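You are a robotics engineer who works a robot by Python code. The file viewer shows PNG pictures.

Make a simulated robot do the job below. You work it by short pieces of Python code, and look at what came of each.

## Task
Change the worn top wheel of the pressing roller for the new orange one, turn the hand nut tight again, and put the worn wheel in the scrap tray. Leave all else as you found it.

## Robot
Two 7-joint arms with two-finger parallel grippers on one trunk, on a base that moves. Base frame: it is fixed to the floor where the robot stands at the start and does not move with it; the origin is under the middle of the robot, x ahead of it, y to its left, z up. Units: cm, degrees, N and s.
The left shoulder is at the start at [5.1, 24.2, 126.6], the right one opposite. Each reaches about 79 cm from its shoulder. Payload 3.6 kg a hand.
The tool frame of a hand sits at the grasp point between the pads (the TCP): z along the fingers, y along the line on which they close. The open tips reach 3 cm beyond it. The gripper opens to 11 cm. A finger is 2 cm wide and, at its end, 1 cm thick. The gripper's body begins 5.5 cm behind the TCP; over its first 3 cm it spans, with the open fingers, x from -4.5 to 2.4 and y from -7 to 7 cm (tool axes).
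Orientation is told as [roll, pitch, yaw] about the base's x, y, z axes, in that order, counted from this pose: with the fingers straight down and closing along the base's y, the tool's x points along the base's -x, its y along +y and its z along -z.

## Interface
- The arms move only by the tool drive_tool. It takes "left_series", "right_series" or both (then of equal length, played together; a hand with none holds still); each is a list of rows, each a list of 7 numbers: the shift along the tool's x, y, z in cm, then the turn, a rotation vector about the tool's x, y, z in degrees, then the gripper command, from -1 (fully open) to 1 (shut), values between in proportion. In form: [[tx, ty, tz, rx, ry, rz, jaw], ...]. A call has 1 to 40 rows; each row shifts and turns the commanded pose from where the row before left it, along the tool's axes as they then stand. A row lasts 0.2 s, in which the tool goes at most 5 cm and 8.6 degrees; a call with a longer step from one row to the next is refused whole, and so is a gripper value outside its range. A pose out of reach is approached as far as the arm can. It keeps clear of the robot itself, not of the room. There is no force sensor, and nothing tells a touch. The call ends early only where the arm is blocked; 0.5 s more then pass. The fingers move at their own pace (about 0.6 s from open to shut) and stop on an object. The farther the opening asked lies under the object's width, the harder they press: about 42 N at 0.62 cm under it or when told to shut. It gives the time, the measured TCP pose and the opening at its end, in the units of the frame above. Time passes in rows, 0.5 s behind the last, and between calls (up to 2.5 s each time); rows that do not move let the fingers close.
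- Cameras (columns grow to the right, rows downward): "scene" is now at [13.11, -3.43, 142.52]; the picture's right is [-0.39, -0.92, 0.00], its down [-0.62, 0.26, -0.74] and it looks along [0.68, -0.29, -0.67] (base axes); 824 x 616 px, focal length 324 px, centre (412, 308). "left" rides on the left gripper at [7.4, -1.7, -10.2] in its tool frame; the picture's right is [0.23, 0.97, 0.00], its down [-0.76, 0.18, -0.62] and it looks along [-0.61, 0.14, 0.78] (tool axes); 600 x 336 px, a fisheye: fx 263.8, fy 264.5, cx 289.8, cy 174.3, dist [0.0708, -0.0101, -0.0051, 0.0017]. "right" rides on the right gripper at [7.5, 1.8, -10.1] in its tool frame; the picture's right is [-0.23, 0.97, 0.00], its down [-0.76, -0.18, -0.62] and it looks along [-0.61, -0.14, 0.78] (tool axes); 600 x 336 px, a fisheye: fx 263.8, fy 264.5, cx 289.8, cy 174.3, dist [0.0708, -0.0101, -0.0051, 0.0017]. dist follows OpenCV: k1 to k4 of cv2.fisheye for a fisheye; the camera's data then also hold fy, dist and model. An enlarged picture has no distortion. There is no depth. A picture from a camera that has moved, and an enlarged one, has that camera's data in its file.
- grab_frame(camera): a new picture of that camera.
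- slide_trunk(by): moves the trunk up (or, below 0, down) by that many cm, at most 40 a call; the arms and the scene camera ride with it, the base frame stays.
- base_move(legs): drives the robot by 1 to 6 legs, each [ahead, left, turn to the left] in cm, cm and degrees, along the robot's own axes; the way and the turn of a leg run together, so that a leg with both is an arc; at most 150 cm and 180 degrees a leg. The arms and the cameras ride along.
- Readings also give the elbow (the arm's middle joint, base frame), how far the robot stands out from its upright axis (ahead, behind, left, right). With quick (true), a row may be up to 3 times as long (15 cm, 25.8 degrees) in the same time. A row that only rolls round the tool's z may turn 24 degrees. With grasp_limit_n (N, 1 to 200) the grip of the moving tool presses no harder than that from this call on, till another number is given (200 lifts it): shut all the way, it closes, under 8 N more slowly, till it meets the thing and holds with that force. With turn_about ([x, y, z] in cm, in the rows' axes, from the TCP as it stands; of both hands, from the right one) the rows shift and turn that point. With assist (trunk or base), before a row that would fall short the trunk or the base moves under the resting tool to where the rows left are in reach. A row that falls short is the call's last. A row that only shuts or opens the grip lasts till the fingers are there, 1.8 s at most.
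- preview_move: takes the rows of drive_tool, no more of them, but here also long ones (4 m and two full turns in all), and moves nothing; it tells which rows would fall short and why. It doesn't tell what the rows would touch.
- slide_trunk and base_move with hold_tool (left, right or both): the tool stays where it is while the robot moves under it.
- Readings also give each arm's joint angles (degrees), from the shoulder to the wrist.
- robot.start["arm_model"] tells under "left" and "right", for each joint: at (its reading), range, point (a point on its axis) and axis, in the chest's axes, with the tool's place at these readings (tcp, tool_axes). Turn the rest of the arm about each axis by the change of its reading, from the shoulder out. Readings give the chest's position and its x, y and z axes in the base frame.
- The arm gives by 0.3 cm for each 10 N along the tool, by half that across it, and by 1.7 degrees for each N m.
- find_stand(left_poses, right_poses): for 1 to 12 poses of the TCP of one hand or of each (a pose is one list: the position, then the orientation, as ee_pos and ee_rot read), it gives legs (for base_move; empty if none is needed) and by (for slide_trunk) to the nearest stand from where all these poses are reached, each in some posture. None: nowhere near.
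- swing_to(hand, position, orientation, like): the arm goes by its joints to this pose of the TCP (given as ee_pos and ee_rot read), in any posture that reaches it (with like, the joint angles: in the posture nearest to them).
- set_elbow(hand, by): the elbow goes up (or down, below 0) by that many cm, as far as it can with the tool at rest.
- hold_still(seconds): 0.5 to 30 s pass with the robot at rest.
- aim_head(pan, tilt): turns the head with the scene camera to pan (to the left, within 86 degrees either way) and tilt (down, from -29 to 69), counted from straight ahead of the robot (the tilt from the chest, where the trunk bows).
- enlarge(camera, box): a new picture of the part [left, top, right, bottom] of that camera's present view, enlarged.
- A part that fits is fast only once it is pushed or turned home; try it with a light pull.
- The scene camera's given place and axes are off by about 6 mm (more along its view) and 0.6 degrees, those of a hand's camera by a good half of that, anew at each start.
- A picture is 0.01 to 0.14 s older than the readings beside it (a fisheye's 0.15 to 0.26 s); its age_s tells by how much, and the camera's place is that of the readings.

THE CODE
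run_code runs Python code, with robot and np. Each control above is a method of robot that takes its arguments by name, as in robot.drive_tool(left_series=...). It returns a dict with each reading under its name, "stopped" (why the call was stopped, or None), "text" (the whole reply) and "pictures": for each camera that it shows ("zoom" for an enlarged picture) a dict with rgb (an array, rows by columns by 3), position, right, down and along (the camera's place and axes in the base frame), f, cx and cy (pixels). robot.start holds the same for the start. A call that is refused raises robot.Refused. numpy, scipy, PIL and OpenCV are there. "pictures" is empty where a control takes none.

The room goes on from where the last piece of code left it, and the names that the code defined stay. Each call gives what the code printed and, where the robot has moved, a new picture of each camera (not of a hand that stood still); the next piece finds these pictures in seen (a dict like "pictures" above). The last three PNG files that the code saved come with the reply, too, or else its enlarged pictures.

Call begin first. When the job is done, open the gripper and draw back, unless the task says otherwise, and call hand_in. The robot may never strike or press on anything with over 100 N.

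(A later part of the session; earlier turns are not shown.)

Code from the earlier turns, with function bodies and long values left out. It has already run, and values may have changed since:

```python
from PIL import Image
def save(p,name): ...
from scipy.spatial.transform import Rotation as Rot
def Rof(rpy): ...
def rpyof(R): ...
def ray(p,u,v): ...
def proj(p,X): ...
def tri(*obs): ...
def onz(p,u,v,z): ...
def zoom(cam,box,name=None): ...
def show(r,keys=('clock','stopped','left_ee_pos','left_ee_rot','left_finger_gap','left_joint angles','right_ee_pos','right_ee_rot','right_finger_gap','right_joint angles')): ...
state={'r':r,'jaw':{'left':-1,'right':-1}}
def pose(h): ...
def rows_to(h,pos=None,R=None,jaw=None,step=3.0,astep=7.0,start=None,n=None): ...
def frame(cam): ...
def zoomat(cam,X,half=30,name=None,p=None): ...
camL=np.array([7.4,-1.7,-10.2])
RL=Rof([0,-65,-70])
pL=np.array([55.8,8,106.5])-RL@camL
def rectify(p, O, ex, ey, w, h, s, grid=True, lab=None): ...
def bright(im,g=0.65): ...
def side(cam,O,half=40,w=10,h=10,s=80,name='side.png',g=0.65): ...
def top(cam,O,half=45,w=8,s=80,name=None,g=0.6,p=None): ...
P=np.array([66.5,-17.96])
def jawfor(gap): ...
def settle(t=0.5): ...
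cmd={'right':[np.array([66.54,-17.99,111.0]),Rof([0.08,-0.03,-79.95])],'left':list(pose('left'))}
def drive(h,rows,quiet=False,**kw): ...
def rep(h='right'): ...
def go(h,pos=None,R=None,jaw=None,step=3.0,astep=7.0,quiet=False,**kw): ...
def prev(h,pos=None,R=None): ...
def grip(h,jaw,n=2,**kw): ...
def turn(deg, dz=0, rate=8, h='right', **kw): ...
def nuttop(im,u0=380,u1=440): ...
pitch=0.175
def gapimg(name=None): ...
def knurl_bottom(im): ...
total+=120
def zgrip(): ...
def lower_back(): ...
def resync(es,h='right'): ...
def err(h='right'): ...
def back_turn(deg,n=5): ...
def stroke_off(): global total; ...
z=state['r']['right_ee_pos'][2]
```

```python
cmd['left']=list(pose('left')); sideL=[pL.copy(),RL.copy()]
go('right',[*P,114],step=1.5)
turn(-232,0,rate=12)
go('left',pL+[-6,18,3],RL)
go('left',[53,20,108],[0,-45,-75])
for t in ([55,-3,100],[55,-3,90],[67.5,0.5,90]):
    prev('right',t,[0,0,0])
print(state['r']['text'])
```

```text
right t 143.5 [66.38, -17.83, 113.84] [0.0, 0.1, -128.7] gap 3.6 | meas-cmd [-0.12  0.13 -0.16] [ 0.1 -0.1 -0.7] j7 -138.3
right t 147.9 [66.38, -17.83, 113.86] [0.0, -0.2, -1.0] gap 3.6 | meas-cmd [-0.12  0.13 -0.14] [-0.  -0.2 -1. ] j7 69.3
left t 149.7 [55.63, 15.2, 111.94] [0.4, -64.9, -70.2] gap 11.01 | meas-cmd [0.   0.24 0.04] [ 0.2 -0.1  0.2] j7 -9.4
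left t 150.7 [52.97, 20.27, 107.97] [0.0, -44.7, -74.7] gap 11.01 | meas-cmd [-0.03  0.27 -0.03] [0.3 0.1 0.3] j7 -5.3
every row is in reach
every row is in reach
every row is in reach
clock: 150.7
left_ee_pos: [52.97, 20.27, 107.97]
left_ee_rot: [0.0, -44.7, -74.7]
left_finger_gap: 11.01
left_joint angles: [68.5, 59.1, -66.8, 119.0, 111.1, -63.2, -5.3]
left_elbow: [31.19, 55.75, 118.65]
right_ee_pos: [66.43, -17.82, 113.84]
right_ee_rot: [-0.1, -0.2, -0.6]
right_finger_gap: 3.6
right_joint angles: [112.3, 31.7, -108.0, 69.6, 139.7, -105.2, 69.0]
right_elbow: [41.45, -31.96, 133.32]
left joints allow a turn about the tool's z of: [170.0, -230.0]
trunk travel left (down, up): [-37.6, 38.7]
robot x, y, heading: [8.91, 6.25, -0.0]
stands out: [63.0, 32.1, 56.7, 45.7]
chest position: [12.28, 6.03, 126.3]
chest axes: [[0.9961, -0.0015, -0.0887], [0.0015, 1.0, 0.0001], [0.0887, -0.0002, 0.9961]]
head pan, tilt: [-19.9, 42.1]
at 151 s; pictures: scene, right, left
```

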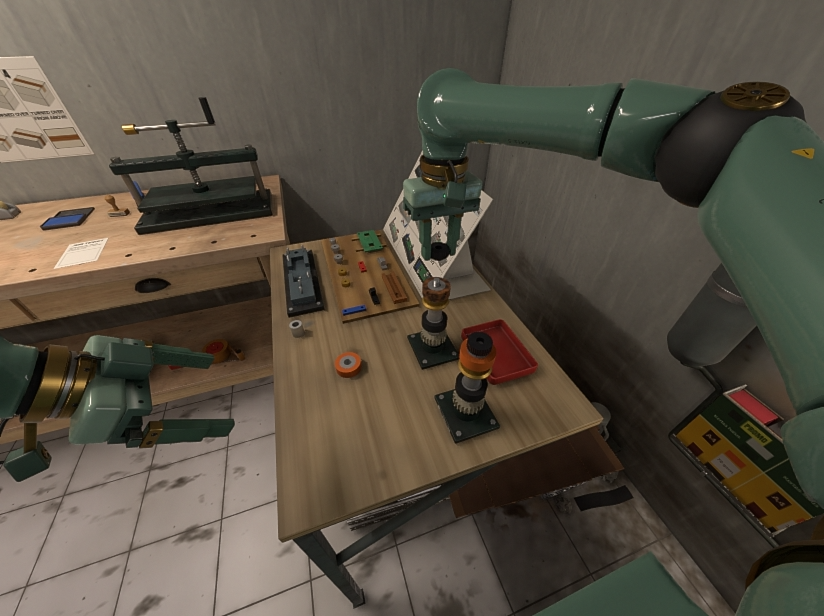

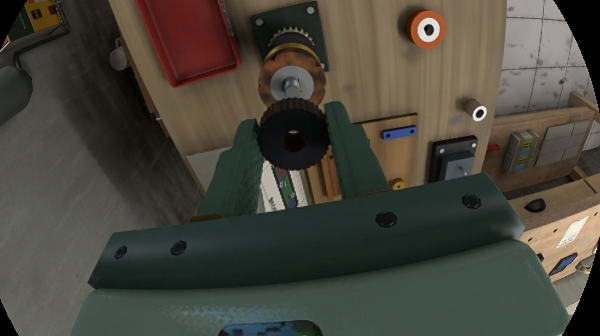

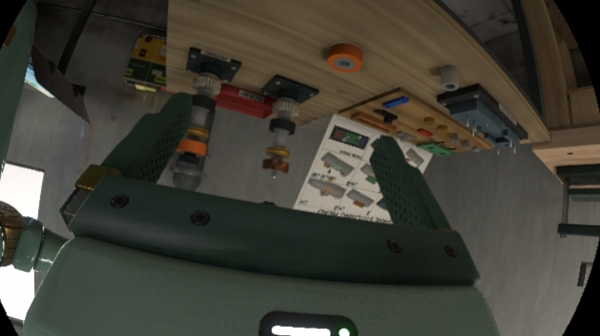

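```python
RL2=Rof([0,-65,-80]); pL2=np.array([51,33,92.0])-RL2@camL; print(pL2)
prev('left',pL2,RL2)
go('left',pL2,RL2)
resync([err()])
N=np.array([56.,1.])
go('right',[*N,114],[0,0,0])
go('right',[*N,93],[0,0,0])
settle()
sd=side('left',[*N,89],half=50)
```

```text
[54.82249887 21.11144148 94.39597135]
every row is in reach
left t 152.1 [54.7, 21.31, 94.48] [0.1, -65.0, -79.9] gap 11.01 | meas-cmd [-0.12  0.2   0.08] [ 0.  -0.   0.2] j7 -64.2
resync [-0.06  0.13 -0.05] [-0.1 -0.2 -0.6]
right t 154.2 [56.15, 0.91, 114.07] [0.0, 0.1, -0.2] gap 3.6 | meas-cmd [ 0.15 -0.09  0.07] [ 0.   0.1 -0.2] j7 96.0
right t 156.0 [56.2, 1.07, 92.92] [0.0, 0.1, -0.2] gap 3.6 | meas-cmd [ 0.2   0.07 -0.08] [ 0.   0.1 -0.2] j7 92.3
at 156 s; pictures: scene, right, left, side.png
```

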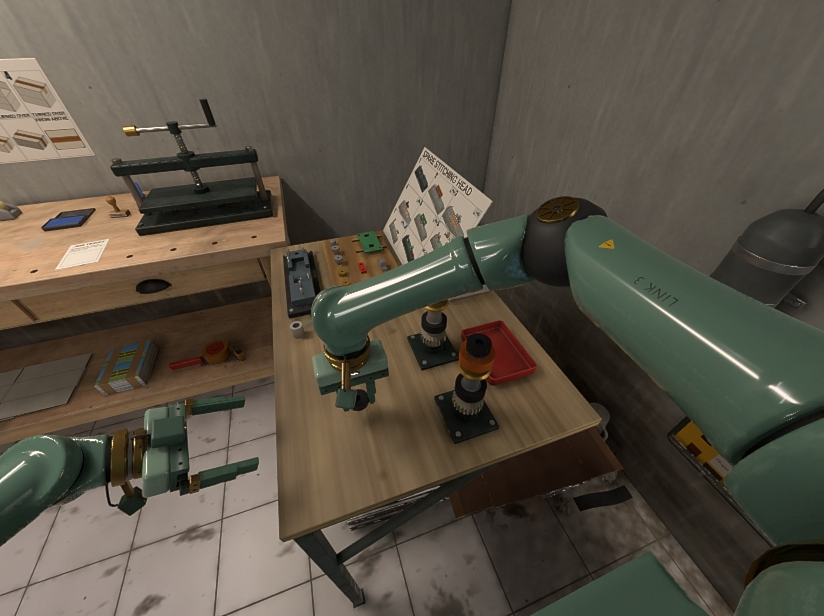

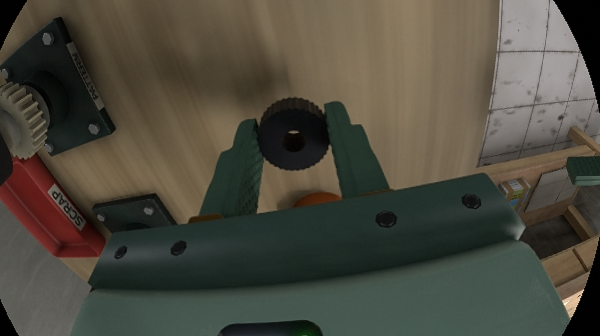

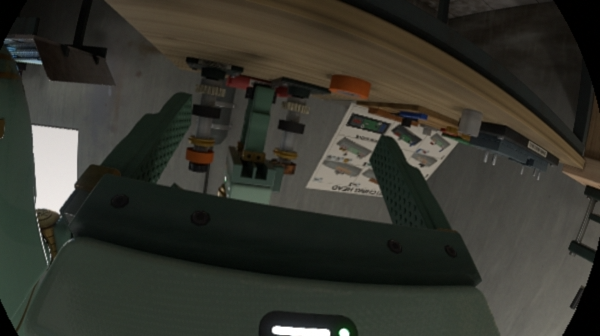

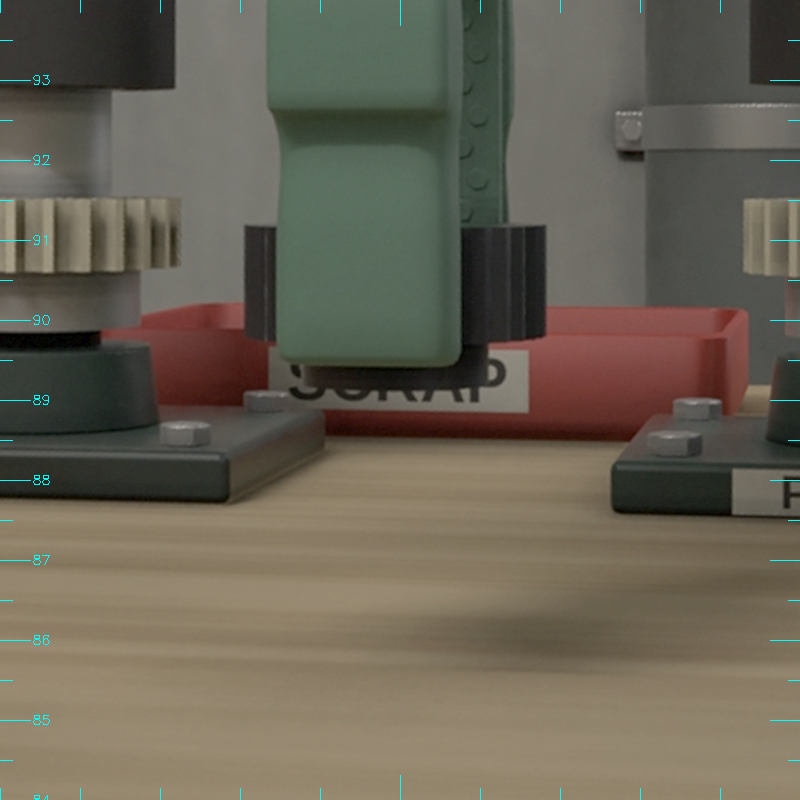

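```python
print(state['r']['right_elbow'])
go('right',[*N,90.2],step=0.7)
for z in (89.9,89.7,89.5,89.3):
    go('right',[*N,z],step=0.2)
    settle()
    if state['r']['right_ee_pos'][2]-z>0.2: break
rep()
sd=side('left',[*N,88],half=50)
```

```text
[44.96, -22.47, 124.91]
right t 157.9 [55.94, 1.02, 90.21] [0.0, 0.1, -0.2] gap 3.6 | meas-cmd [-0.06  0.02  0.01] [ 0.   0.1 -0.2] j7 91.2
right t 158.8 [55.99, 0.84, 89.86] [0.0, 0.1, -0.2] gap 3.6 | meas-cmd [-0.01 -0.16 -0.04] [ 0.   0.1 -0.2] j7 91.0
right t 159.9 [56.07, 0.98, 89.72] [0.0, 0.2, -0.2] gap 3.6 | meas-cmd [ 0.07 -0.02  0.02] [ 0.   0.2 -0.2] j7 90.8
right t 161.1 [56.15, 0.97, 89.55] [0.0, 0.2, -0.2] gap 3.6 | meas-cmd [ 0.15 -0.03  0.05] [ 0.   0.2 -0.2] j7 90.7
right t 162.3 [56.13, 0.97, 89.36] [-0.1, 0.0, -0.2] gap 3.6 | meas-cmd [ 0.13 -0.03  0.06] [-0.1  0.  -0.2] j7 90.9
right t 162.8 [56.13, 0.97, 89.36] [-0.1, 0.0, -0.2] gap 3.6 | meas-cmd [ 0.13 -0.03  0.06] [-0.1  0.  -0.2] j7 90.9
at 163 s; pictures: scene, right, side.png
```

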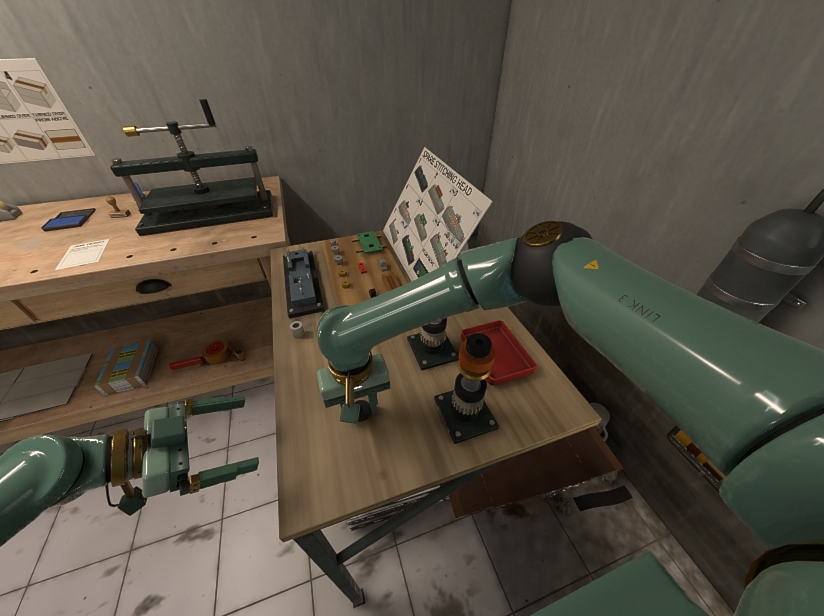

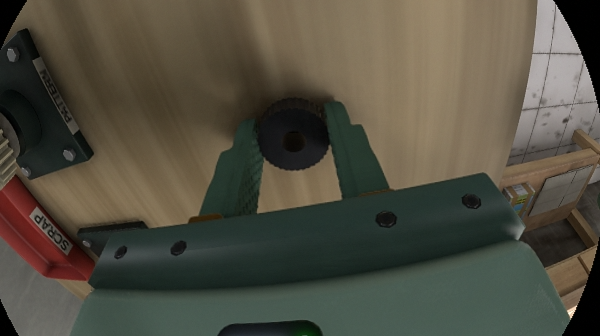

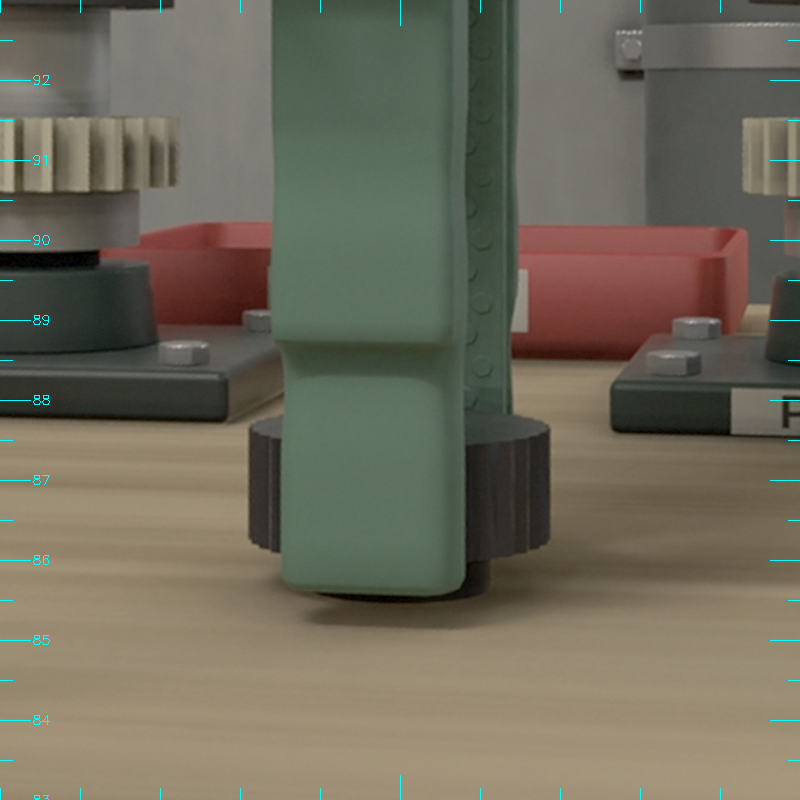

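```python
for z in (89.1,88.9,88.75):
    go('right',[*N,z],step=0.2)
    settle()
    if state['r']['right_ee_pos'][2]-z>0.2: break
rep()
sd=side('left',[*N,88],half=50)
```

```text
right t 163.4 [56.14, 0.97, 89.36] [-0.1, 0.1, -0.2] gap 3.6 | meas-cmd [ 0.14 -0.03  0.26] [-0.1  0.1 -0.2] j7 90.7
right t 163.9 [56.14, 0.97, 89.36] [-0.1, 0.0, -0.2] gap 3.6 | meas-cmd [ 0.14 -0.03  0.26] [-0.1  0.  -0.2] j7 90.7
at 164 s; pictures: scene, side.png
```

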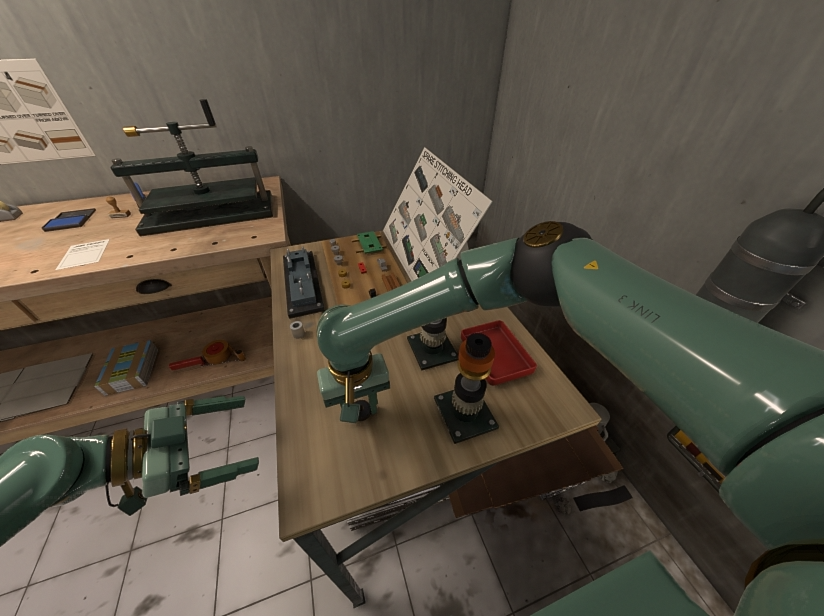

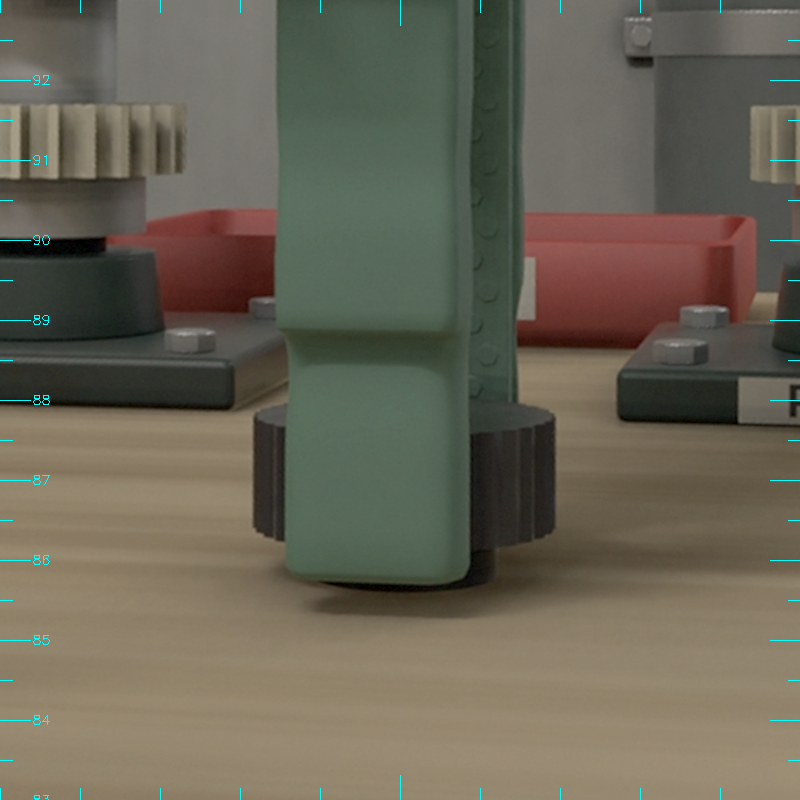

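```python
grip('right',jawfor(4.2),n=2)
grip('right',jawfor(7),n=2)
zN=89.36; ZT=85.9
settle(); nut_ref=zoom('right',[230,70,360,200],'z1.png'); nut_ref_pose=pose('right')
es=[]
for z in (91,94,97):
    go('right',[*N,z],step=1.0); es.append(err())
resync(es)
W=np.array([67.4,0.5])
go('right',[*W,96],[0,0,0],jaw=jawfor(8))
settle()
wv=[top('right',[*W,88.0],half=50,w=8,s=80,name='z2.png')]
```

```text
right t 164.9 [56.05, 1.15, 88.89] [-0.1, 0.1, -0.2] gap 4.21 | meas-cmd [ 0.05  0.15 -0.21] [-0.1  0.1 -0.2] j7 90.7
right t 165.6 [56.17, 1.01, 89.02] [0.2, 0.0, -0.2] gap 7.03 | meas-cmd [ 0.17  0.01 -0.08] [ 0.2 -0.  -0.2] j7 90.5
right t 167.0 [56.03, 0.98, 90.84] [0.1, -0.1, -0.4] gap 7.03 | meas-cmd [ 0.03 -0.02 -0.16] [ 0.1 -0.1 -0.4] j7 91.9
right t 168.3 [56.03, 0.99, 93.95] [0.2, -0.1, -0.3] gap 7.03 | meas-cmd [ 0.03 -0.01 -0.05] [ 0.2 -0.1 -0.3] j7 93.1
right t 169.4 [56.18, 1.02, 96.86] [0.2, -0.2, -0.3] gap 7.03 | meas-cmd [ 0.18  0.02 -0.14] [ 0.2 -0.2 -0.3] j7 94.3
resync [ 0.08 -0.   -0.12] [ 0.17 -0.13 -0.33]
right t 170.7 [67.41, 0.55, 96.05] [0.1, 0.1, 0.1] gap 8.03 | meas-cmd [0.01 0.05 0.05] [0.1 0.1 0.1] j7 68.7
at 171 s; pictures: scene, right, z1.png, z2.png
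```

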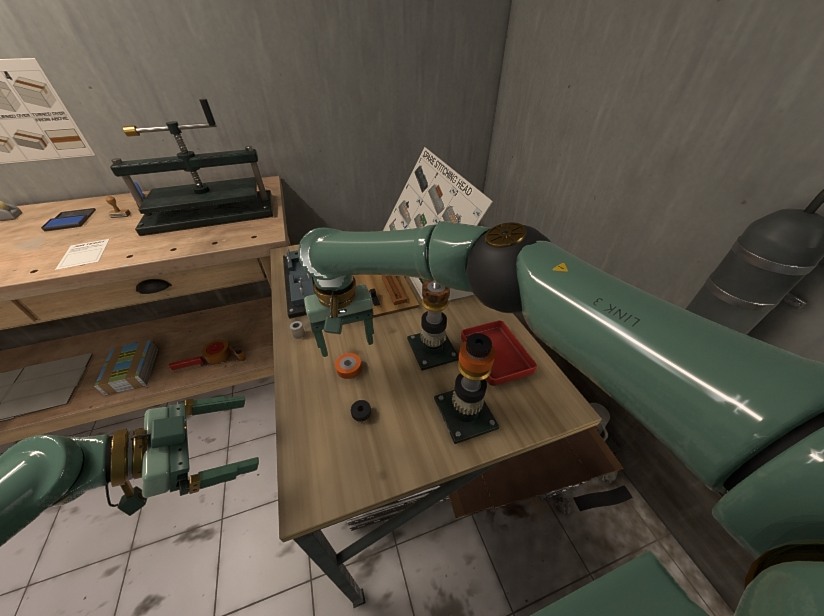

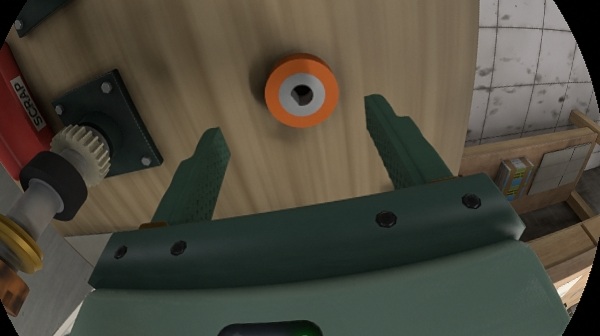

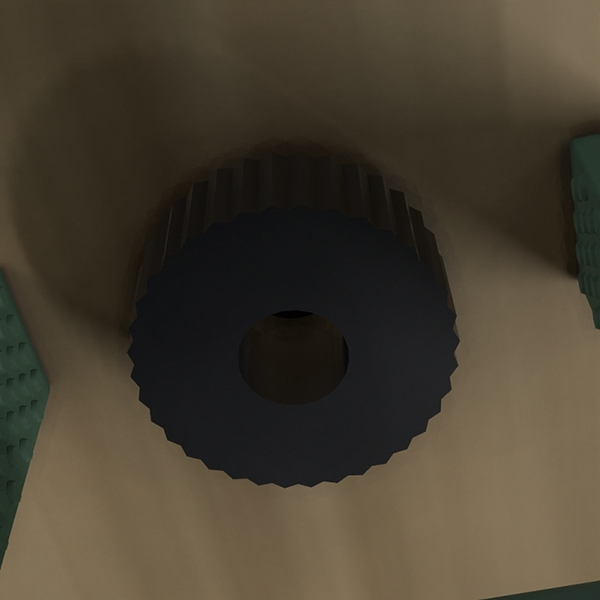

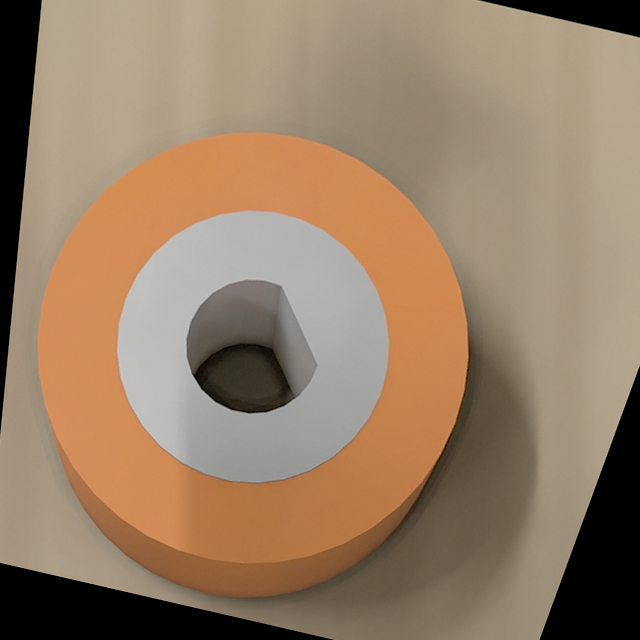

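```python
print(state['r']['right_elbow'])
go('right',[*W,114],[0,0,0])
go('right',[*P,113],[0,0,0])
go('left',[55,18,110],RL)
go('left',pL,RL)
settle()
tv0=top('right',[*P,104.2],half=50,w=8,s=80,name='z1.png')
go('right',[*P,113],[0,0,112],astep=8);settle()
tv1=top('right',[*P,104.2],half=50,w=8,s=80,name='z2.png')
go('right',[*P,113],[0,0,-68],astep=8);settle()
tv2=top('right',[*P,104.2],half=50,w=8,s=80,name='z3.png')
```

```text
[45.03, -16.28, 123.03]
right t 172.8 [67.31, 0.4, 114.05] [0.1, 0.0, 0.1] gap 8.03 | meas-cmd [-0.09 -0.1   0.05] [0.1 0.  0.1] j7 77.9
right t 174.7 [66.45, -18.02, 113.03] [0.1, 0.1, 0.1] gap 8.03 | meas-cmd [-0.05 -0.06  0.03] [0.1 0.1 0.1] j7 68.1
left t 176.4 [54.93, 18.15, 110.11] [0.0, -64.7, -70.0] gap 11.01 | meas-cmd [-0.07  0.15  0.11] [0.3 0.1 0. ] j7 -20.7
left t 178.5 [61.78, -2.75, 108.79] [-0.1, -64.9, -69.9] gap 11.01 | meas-cmd [ 0.15  0.29 -0.11] [0.1 0.1 0. ] j7 2.1
right t 182.2 [66.61, -18.07, 113.07] [0.4, -0.1, 112.1] gap 8.03 | meas-cmd [ 0.11 -0.11  0.07] [-0.1  0.4  0.1] j7 -33.7
right t 187.7 [66.63, -18.06, 112.99] [-0.1, 0.4, -68.2] gap 8.03 | meas-cmd [ 0.13 -0.1  -0.01] [ 0.3  0.2 -0.2] j7 131.1
at 188 s; pictures: scene, right, left, z1.png, z2.png, z3.png
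```

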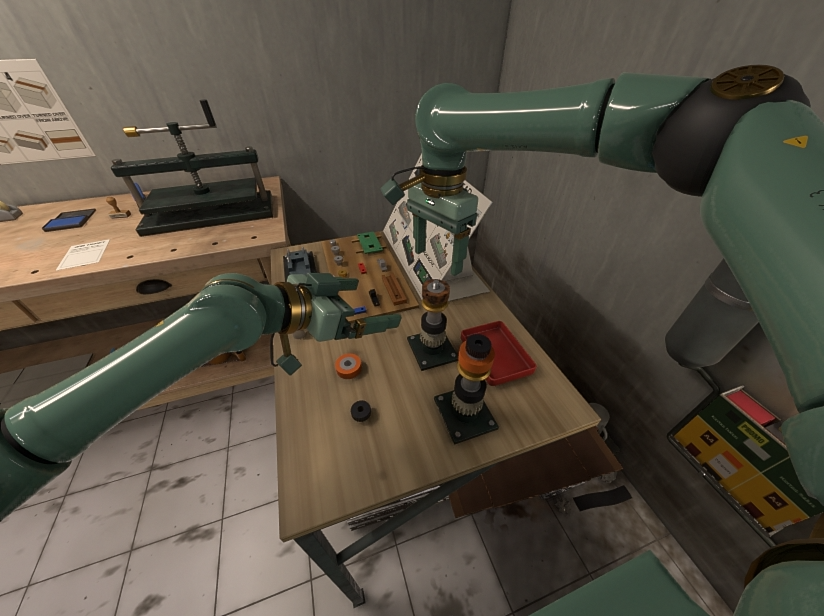

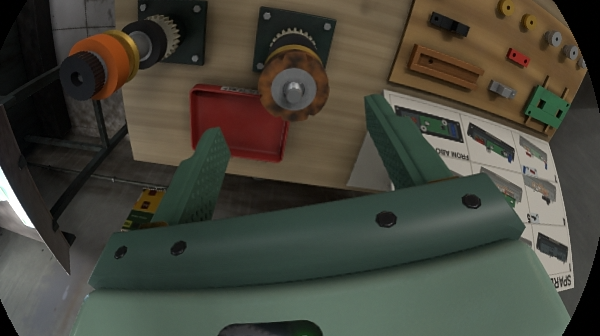

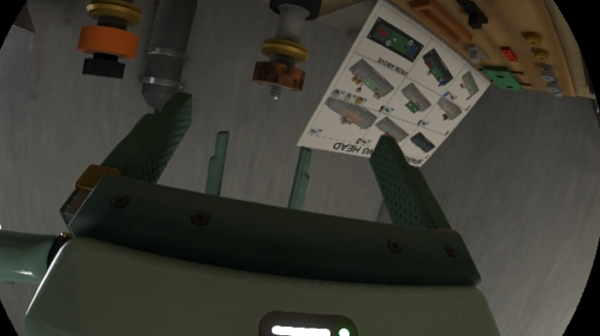

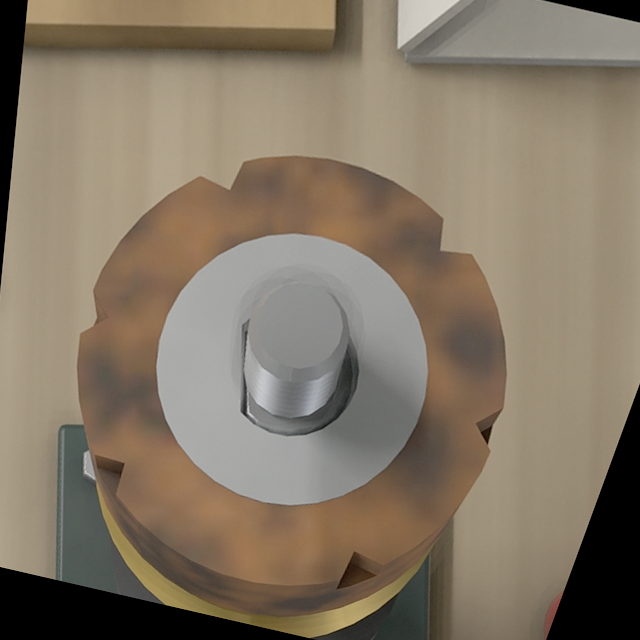

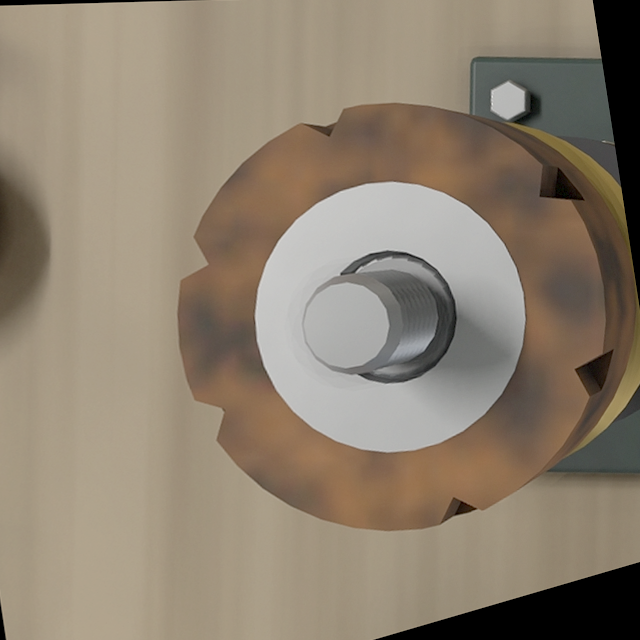

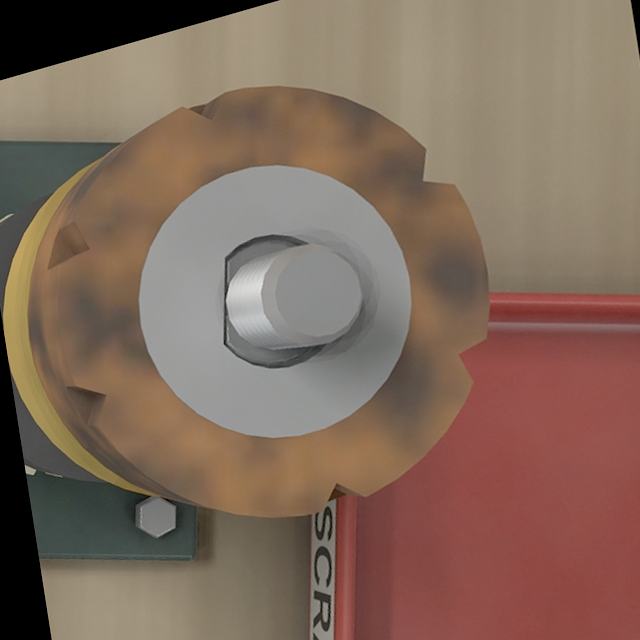

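```python
go('right',[*P,113],[0,0,20],astep=8,quiet=True); es=[err()]
go('right',[*P,113],[0,0,70],astep=8,quiet=True); es.append(err())
go('right',[*P,111],[0,0,112],astep=8,quiet=True); es.append(err())
go('right',[*P,108],[0,0,112],jaw=jawfor(7),step=1,quiet=True); es.append(err())
resync(es)
go('right',[*P,105.45],[0,0,112],step=0.7)
settle()
sd=side('left',[*P,104],half=60)
```

```text
resync [ 0.14 -0.06 -0.01] [ 0.03  0.   -0.  ]
right t 196.9 [66.39, -17.93, 105.46] [0.0, 0.0, 112.0] gap 7.02 | meas-cmd [-0.11  0.03  0.01] [-0. -0.  0.] j7 -36.7
at 197 s; pictures: scene, right, side.png
```

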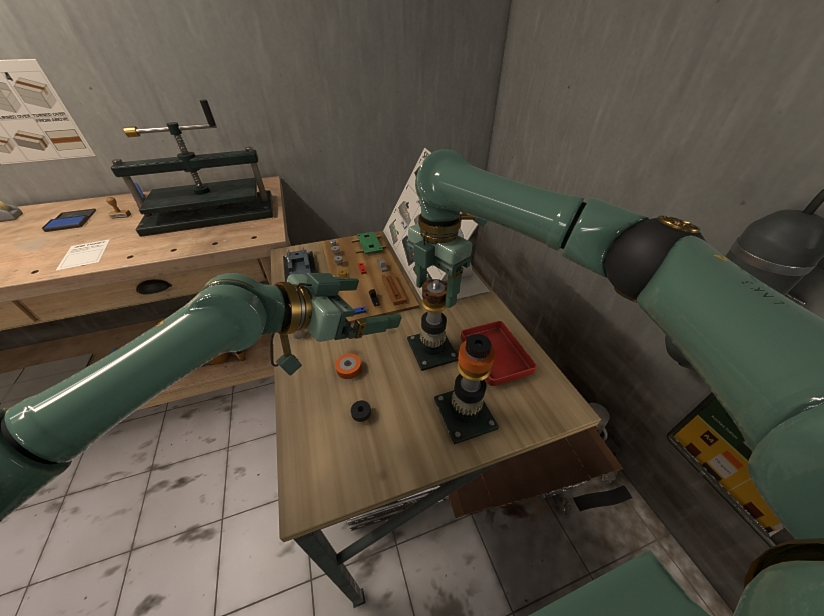

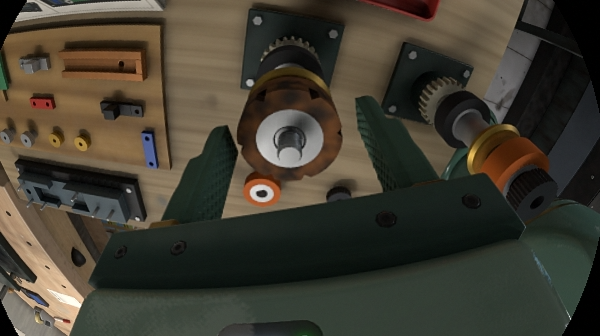

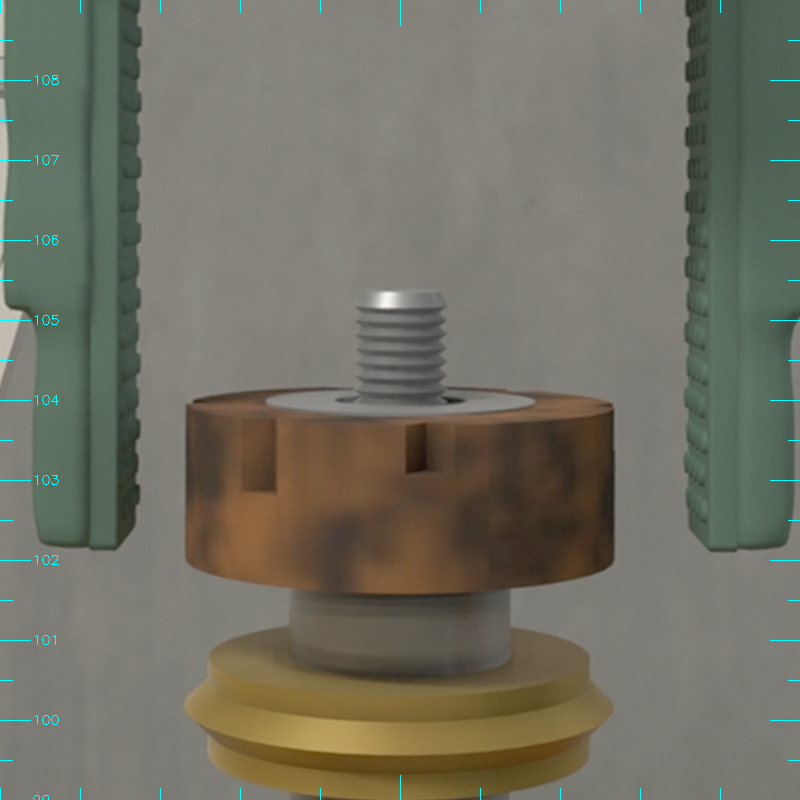

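```python
Pc=P+0.15*np.array([0.93,0.37])
go('right',[*Pc,105.45],step=0.7)
grip('right',jawfor(5.8),n=1,quiet=True)
grip('right',1,n=3); settle(); rep()
old_pose=pose('right')
old_side=side('left',[*P,104],half=60,name='z1.png')
old_in=zoom('right',[230,75,350,195],'z2.png')
drive('right',[[0,0,-0.15,0,0,0,1]]*4); settle()
s=side('left',[*P,104],half=60,name='z3.png')
```

```text
right t 197.8 [66.55, -17.88, 105.49] [0.0, 0.0, 112.0] gap 7.02 | meas-cmd [-0.09  0.02  0.04] [-0. -0.  0.] j7 -37.0
right t 199.4 [66.55, -17.9, 105.51] [0.2, -0.1, 112.0] gap 5.24 | meas-cmd [-0.09  0.    0.06] [0.  0.2 0. ] j7 -37.1
right t 199.9 [66.55, -17.9, 105.51] [0.2, -0.1, 112.0] gap 5.24 | meas-cmd [-0.09  0.    0.06] [0.  0.2 0. ] j7 -37.1
right t 201.2 [66.64, -18.01, 105.93] [0.2, -0.2, 112.0] gap 5.24 | meas-cmd [ 0.   -0.11 -0.12] [0.1 0.3 0. ] j7 -36.6
at 202 s; pictures: scene, right, z1.png, z2.png, z3.png
```

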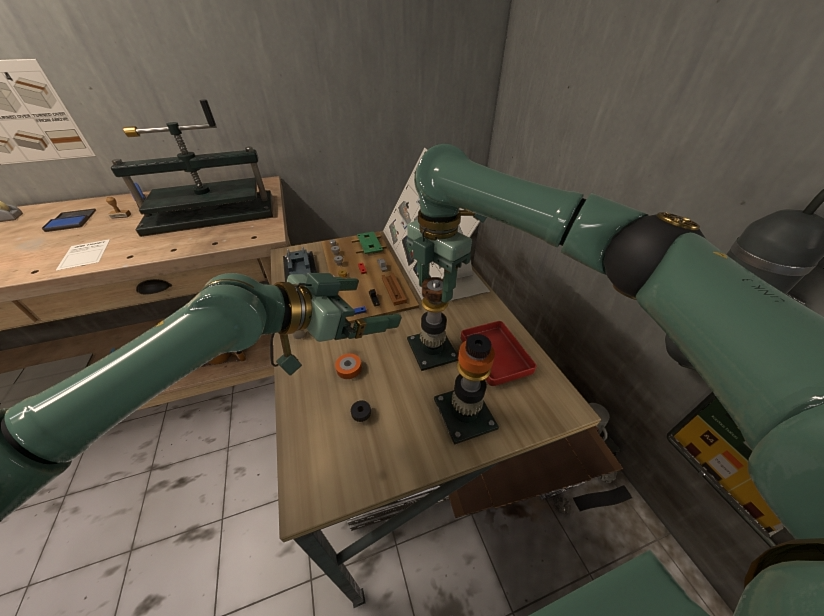

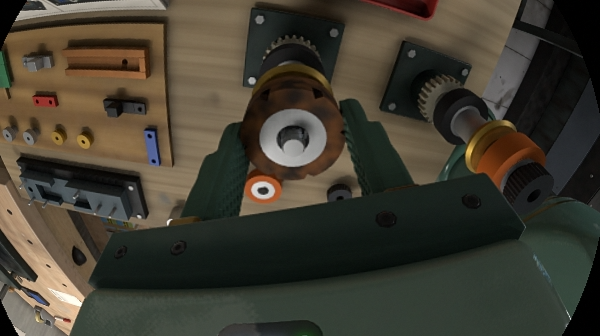

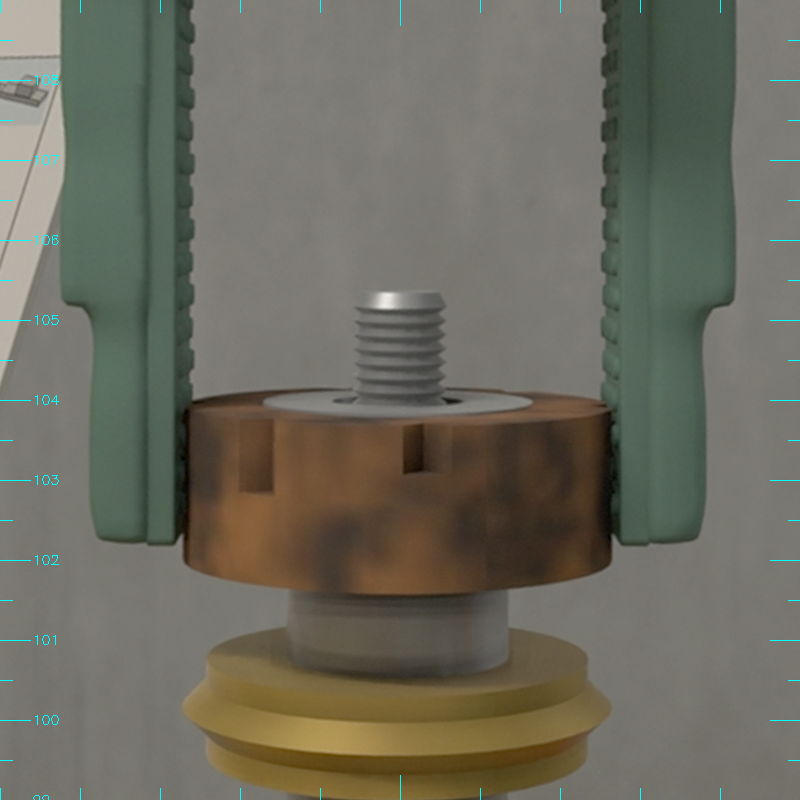

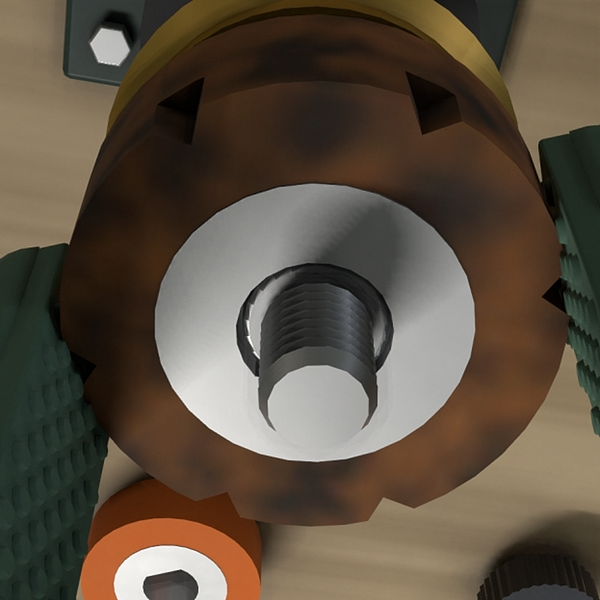

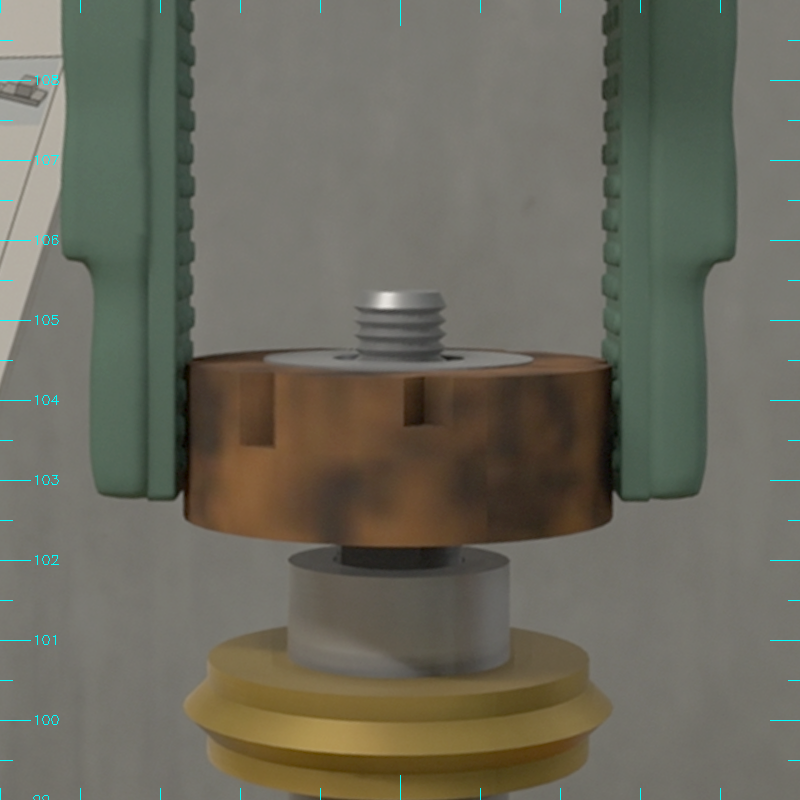

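```python
es=[]
drive('right',[[0,0,-0.25,0,0,0,1]]*7); es.append(err())
drive('right',[[0,0,-0.25,0,0,0,1]]*7); es.append(err()); settle()
old_up_pose=pose('right')
old_up_side=side('left',[*P,105],half=60,name='z1.png')
old_in2=zoom('right',[230,75,350,195],'z2.png')
```

```text
right t 203.5 [66.55, -17.87, 107.91] [0.2, -0.2, 112.0] gap 5.24 | meas-cmd [-0.09  0.03  0.11] [0.1 0.3 0. ] j7 -35.2
right t 205.2 [66.51, -17.95, 109.45] [0.1, -0.1, 112.0] gap 5.24 | meas-cmd [-0.13 -0.05 -0.1 ] [0.1 0.1 0. ] j7 -33.7
at 206 s; pictures: scene, right, z1.png, z2.png
```

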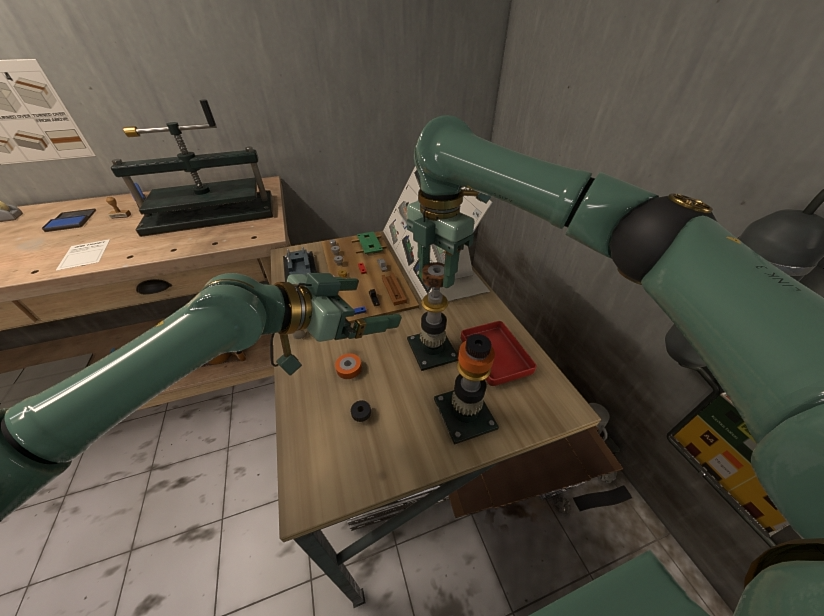

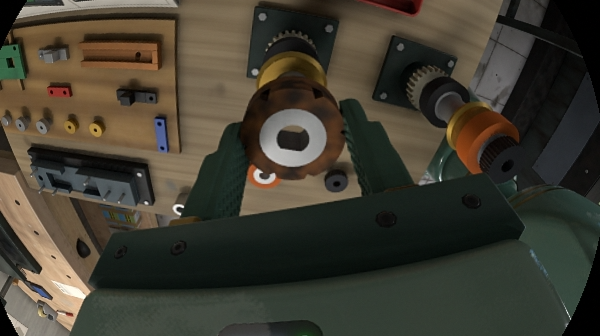

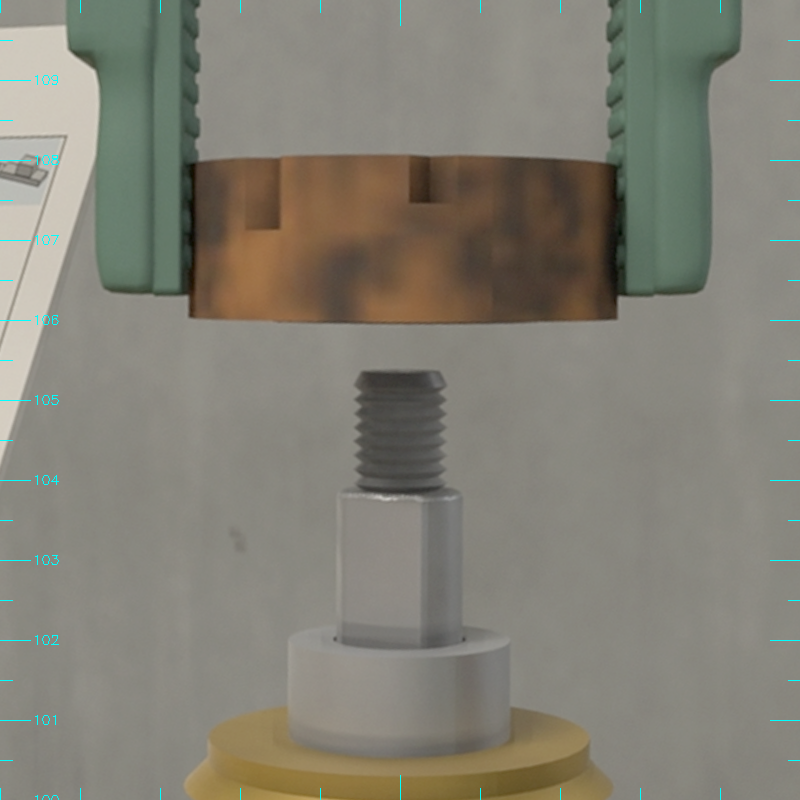

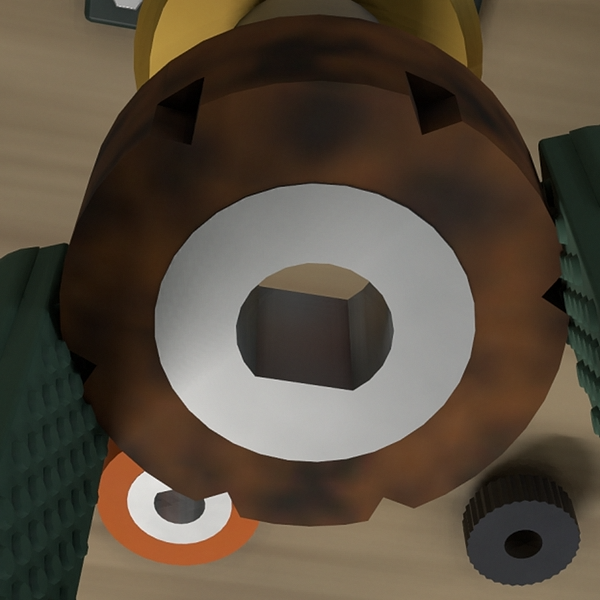

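```python
T=np.array([59.5,-30.2])
go('right',[*Pc,113],step=1.5)
go('right',[*T,113],[0,0,90])
prev('right',[*T,90],[0,0,90])
settle()
p=frame('right')
tp=top('right',[*T,88.5],w=24,s=30,name='z1.png',p=p)
print(state['r']['right_elbow'])
```

```text
right t 206.8 [66.54, -17.82, 113.11] [0.1, -0.1, 112.0] gap 5.24 | meas-cmd [-0.1   0.08  0.11] [0.1 0.1 0. ] j7 -31.3
right t 208.3 [59.37, -30.16, 113.08] [0.3, -0.1, 89.9] gap 5.24 | meas-cmd [-0.13  0.04  0.08] [ 0.1  0.3 -0.1] j7 -15.1
every row is in reach
[33.6, -42.5, 127.31]
at 209 s; pictures: scene, right, z1.png
```

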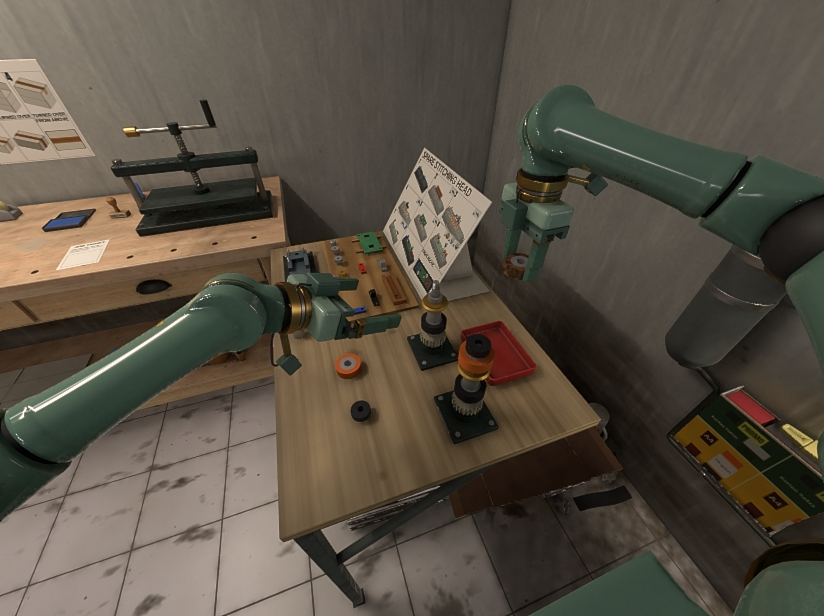

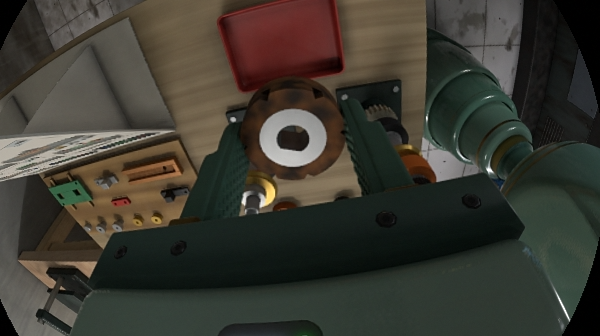

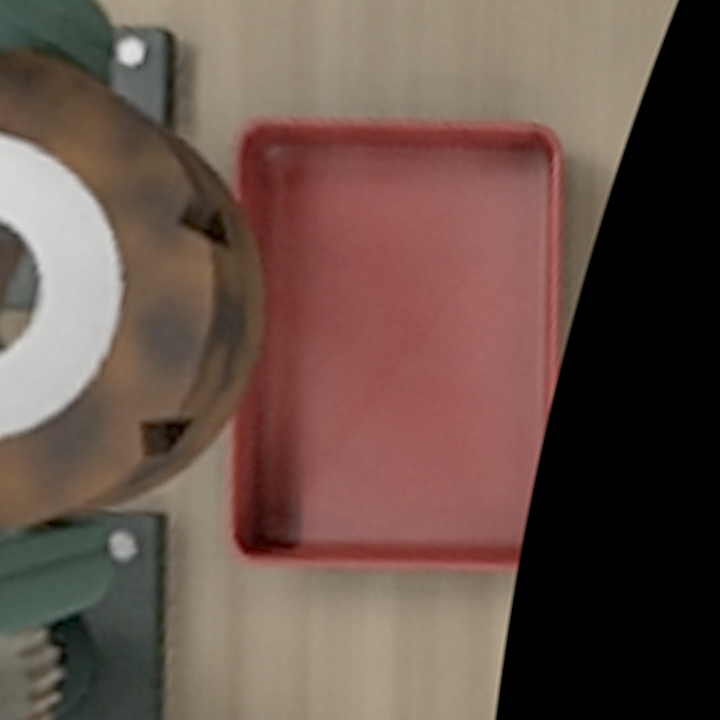

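```python
T=np.array([60.1,-30.9])
go('right',[*T,100],[0,0,90])
go('right',[*T,91],[0,0,90],step=1.5)
for z in (90.3,89.9,89.65,89.45,89.25,89.05):
    go('right',[*T,z],step=0.3)
    settle()
    if state['r']['right_ee_pos'][2]-z>0.2: break
rep()
```

```text
right t 210.2 [60.13, -30.94, 99.99] [0.2, -0.1, 89.9] gap 5.24 | meas-cmd [ 0.03 -0.04 -0.01] [ 0.1  0.2 -0.1] j7 -28.6
right t 211.9 [60.01, -30.98, 90.91] [0.3, -0.1, 89.9] gap 5.24 | meas-cmd [-0.09 -0.08 -0.09] [ 0.1  0.3 -0.1] j7 -36.4
right t 212.8 [60.12, -30.93, 90.31] [0.3, -0.1, 89.9] gap 5.24 | meas-cmd [ 0.02 -0.03  0.01] [ 0.1  0.3 -0.1] j7 -37.1
right t 214.0 [60.02, -30.91, 89.97] [0.3, -0.1, 89.9] gap 5.24 | meas-cmd [-0.08 -0.01  0.07] [ 0.1  0.3 -0.1] j7 -37.4
right t 215.0 [59.88, -30.89, 89.74] [0.3, -0.1, 89.9] gap 5.24 | meas-cmd [-0.22  0.01  0.09] [ 0.1  0.3 -0.1] j7 -37.6
right t 215.8 [59.92, -30.89, 89.73] [0.0, 0.0, 90.0] gap 5.24 | meas-cmd [-0.18  0.01  0.28] [-0. -0.  0.] j7 -37.7
right t 216.3 [59.92, -30.89, 89.73] [0.0, 0.0, 90.0] gap 5.24 | meas-cmd [-0.18  0.01  0.28] [-0. -0.  0.] j7 -37.6
at 216 s; pictures: scene, right
```

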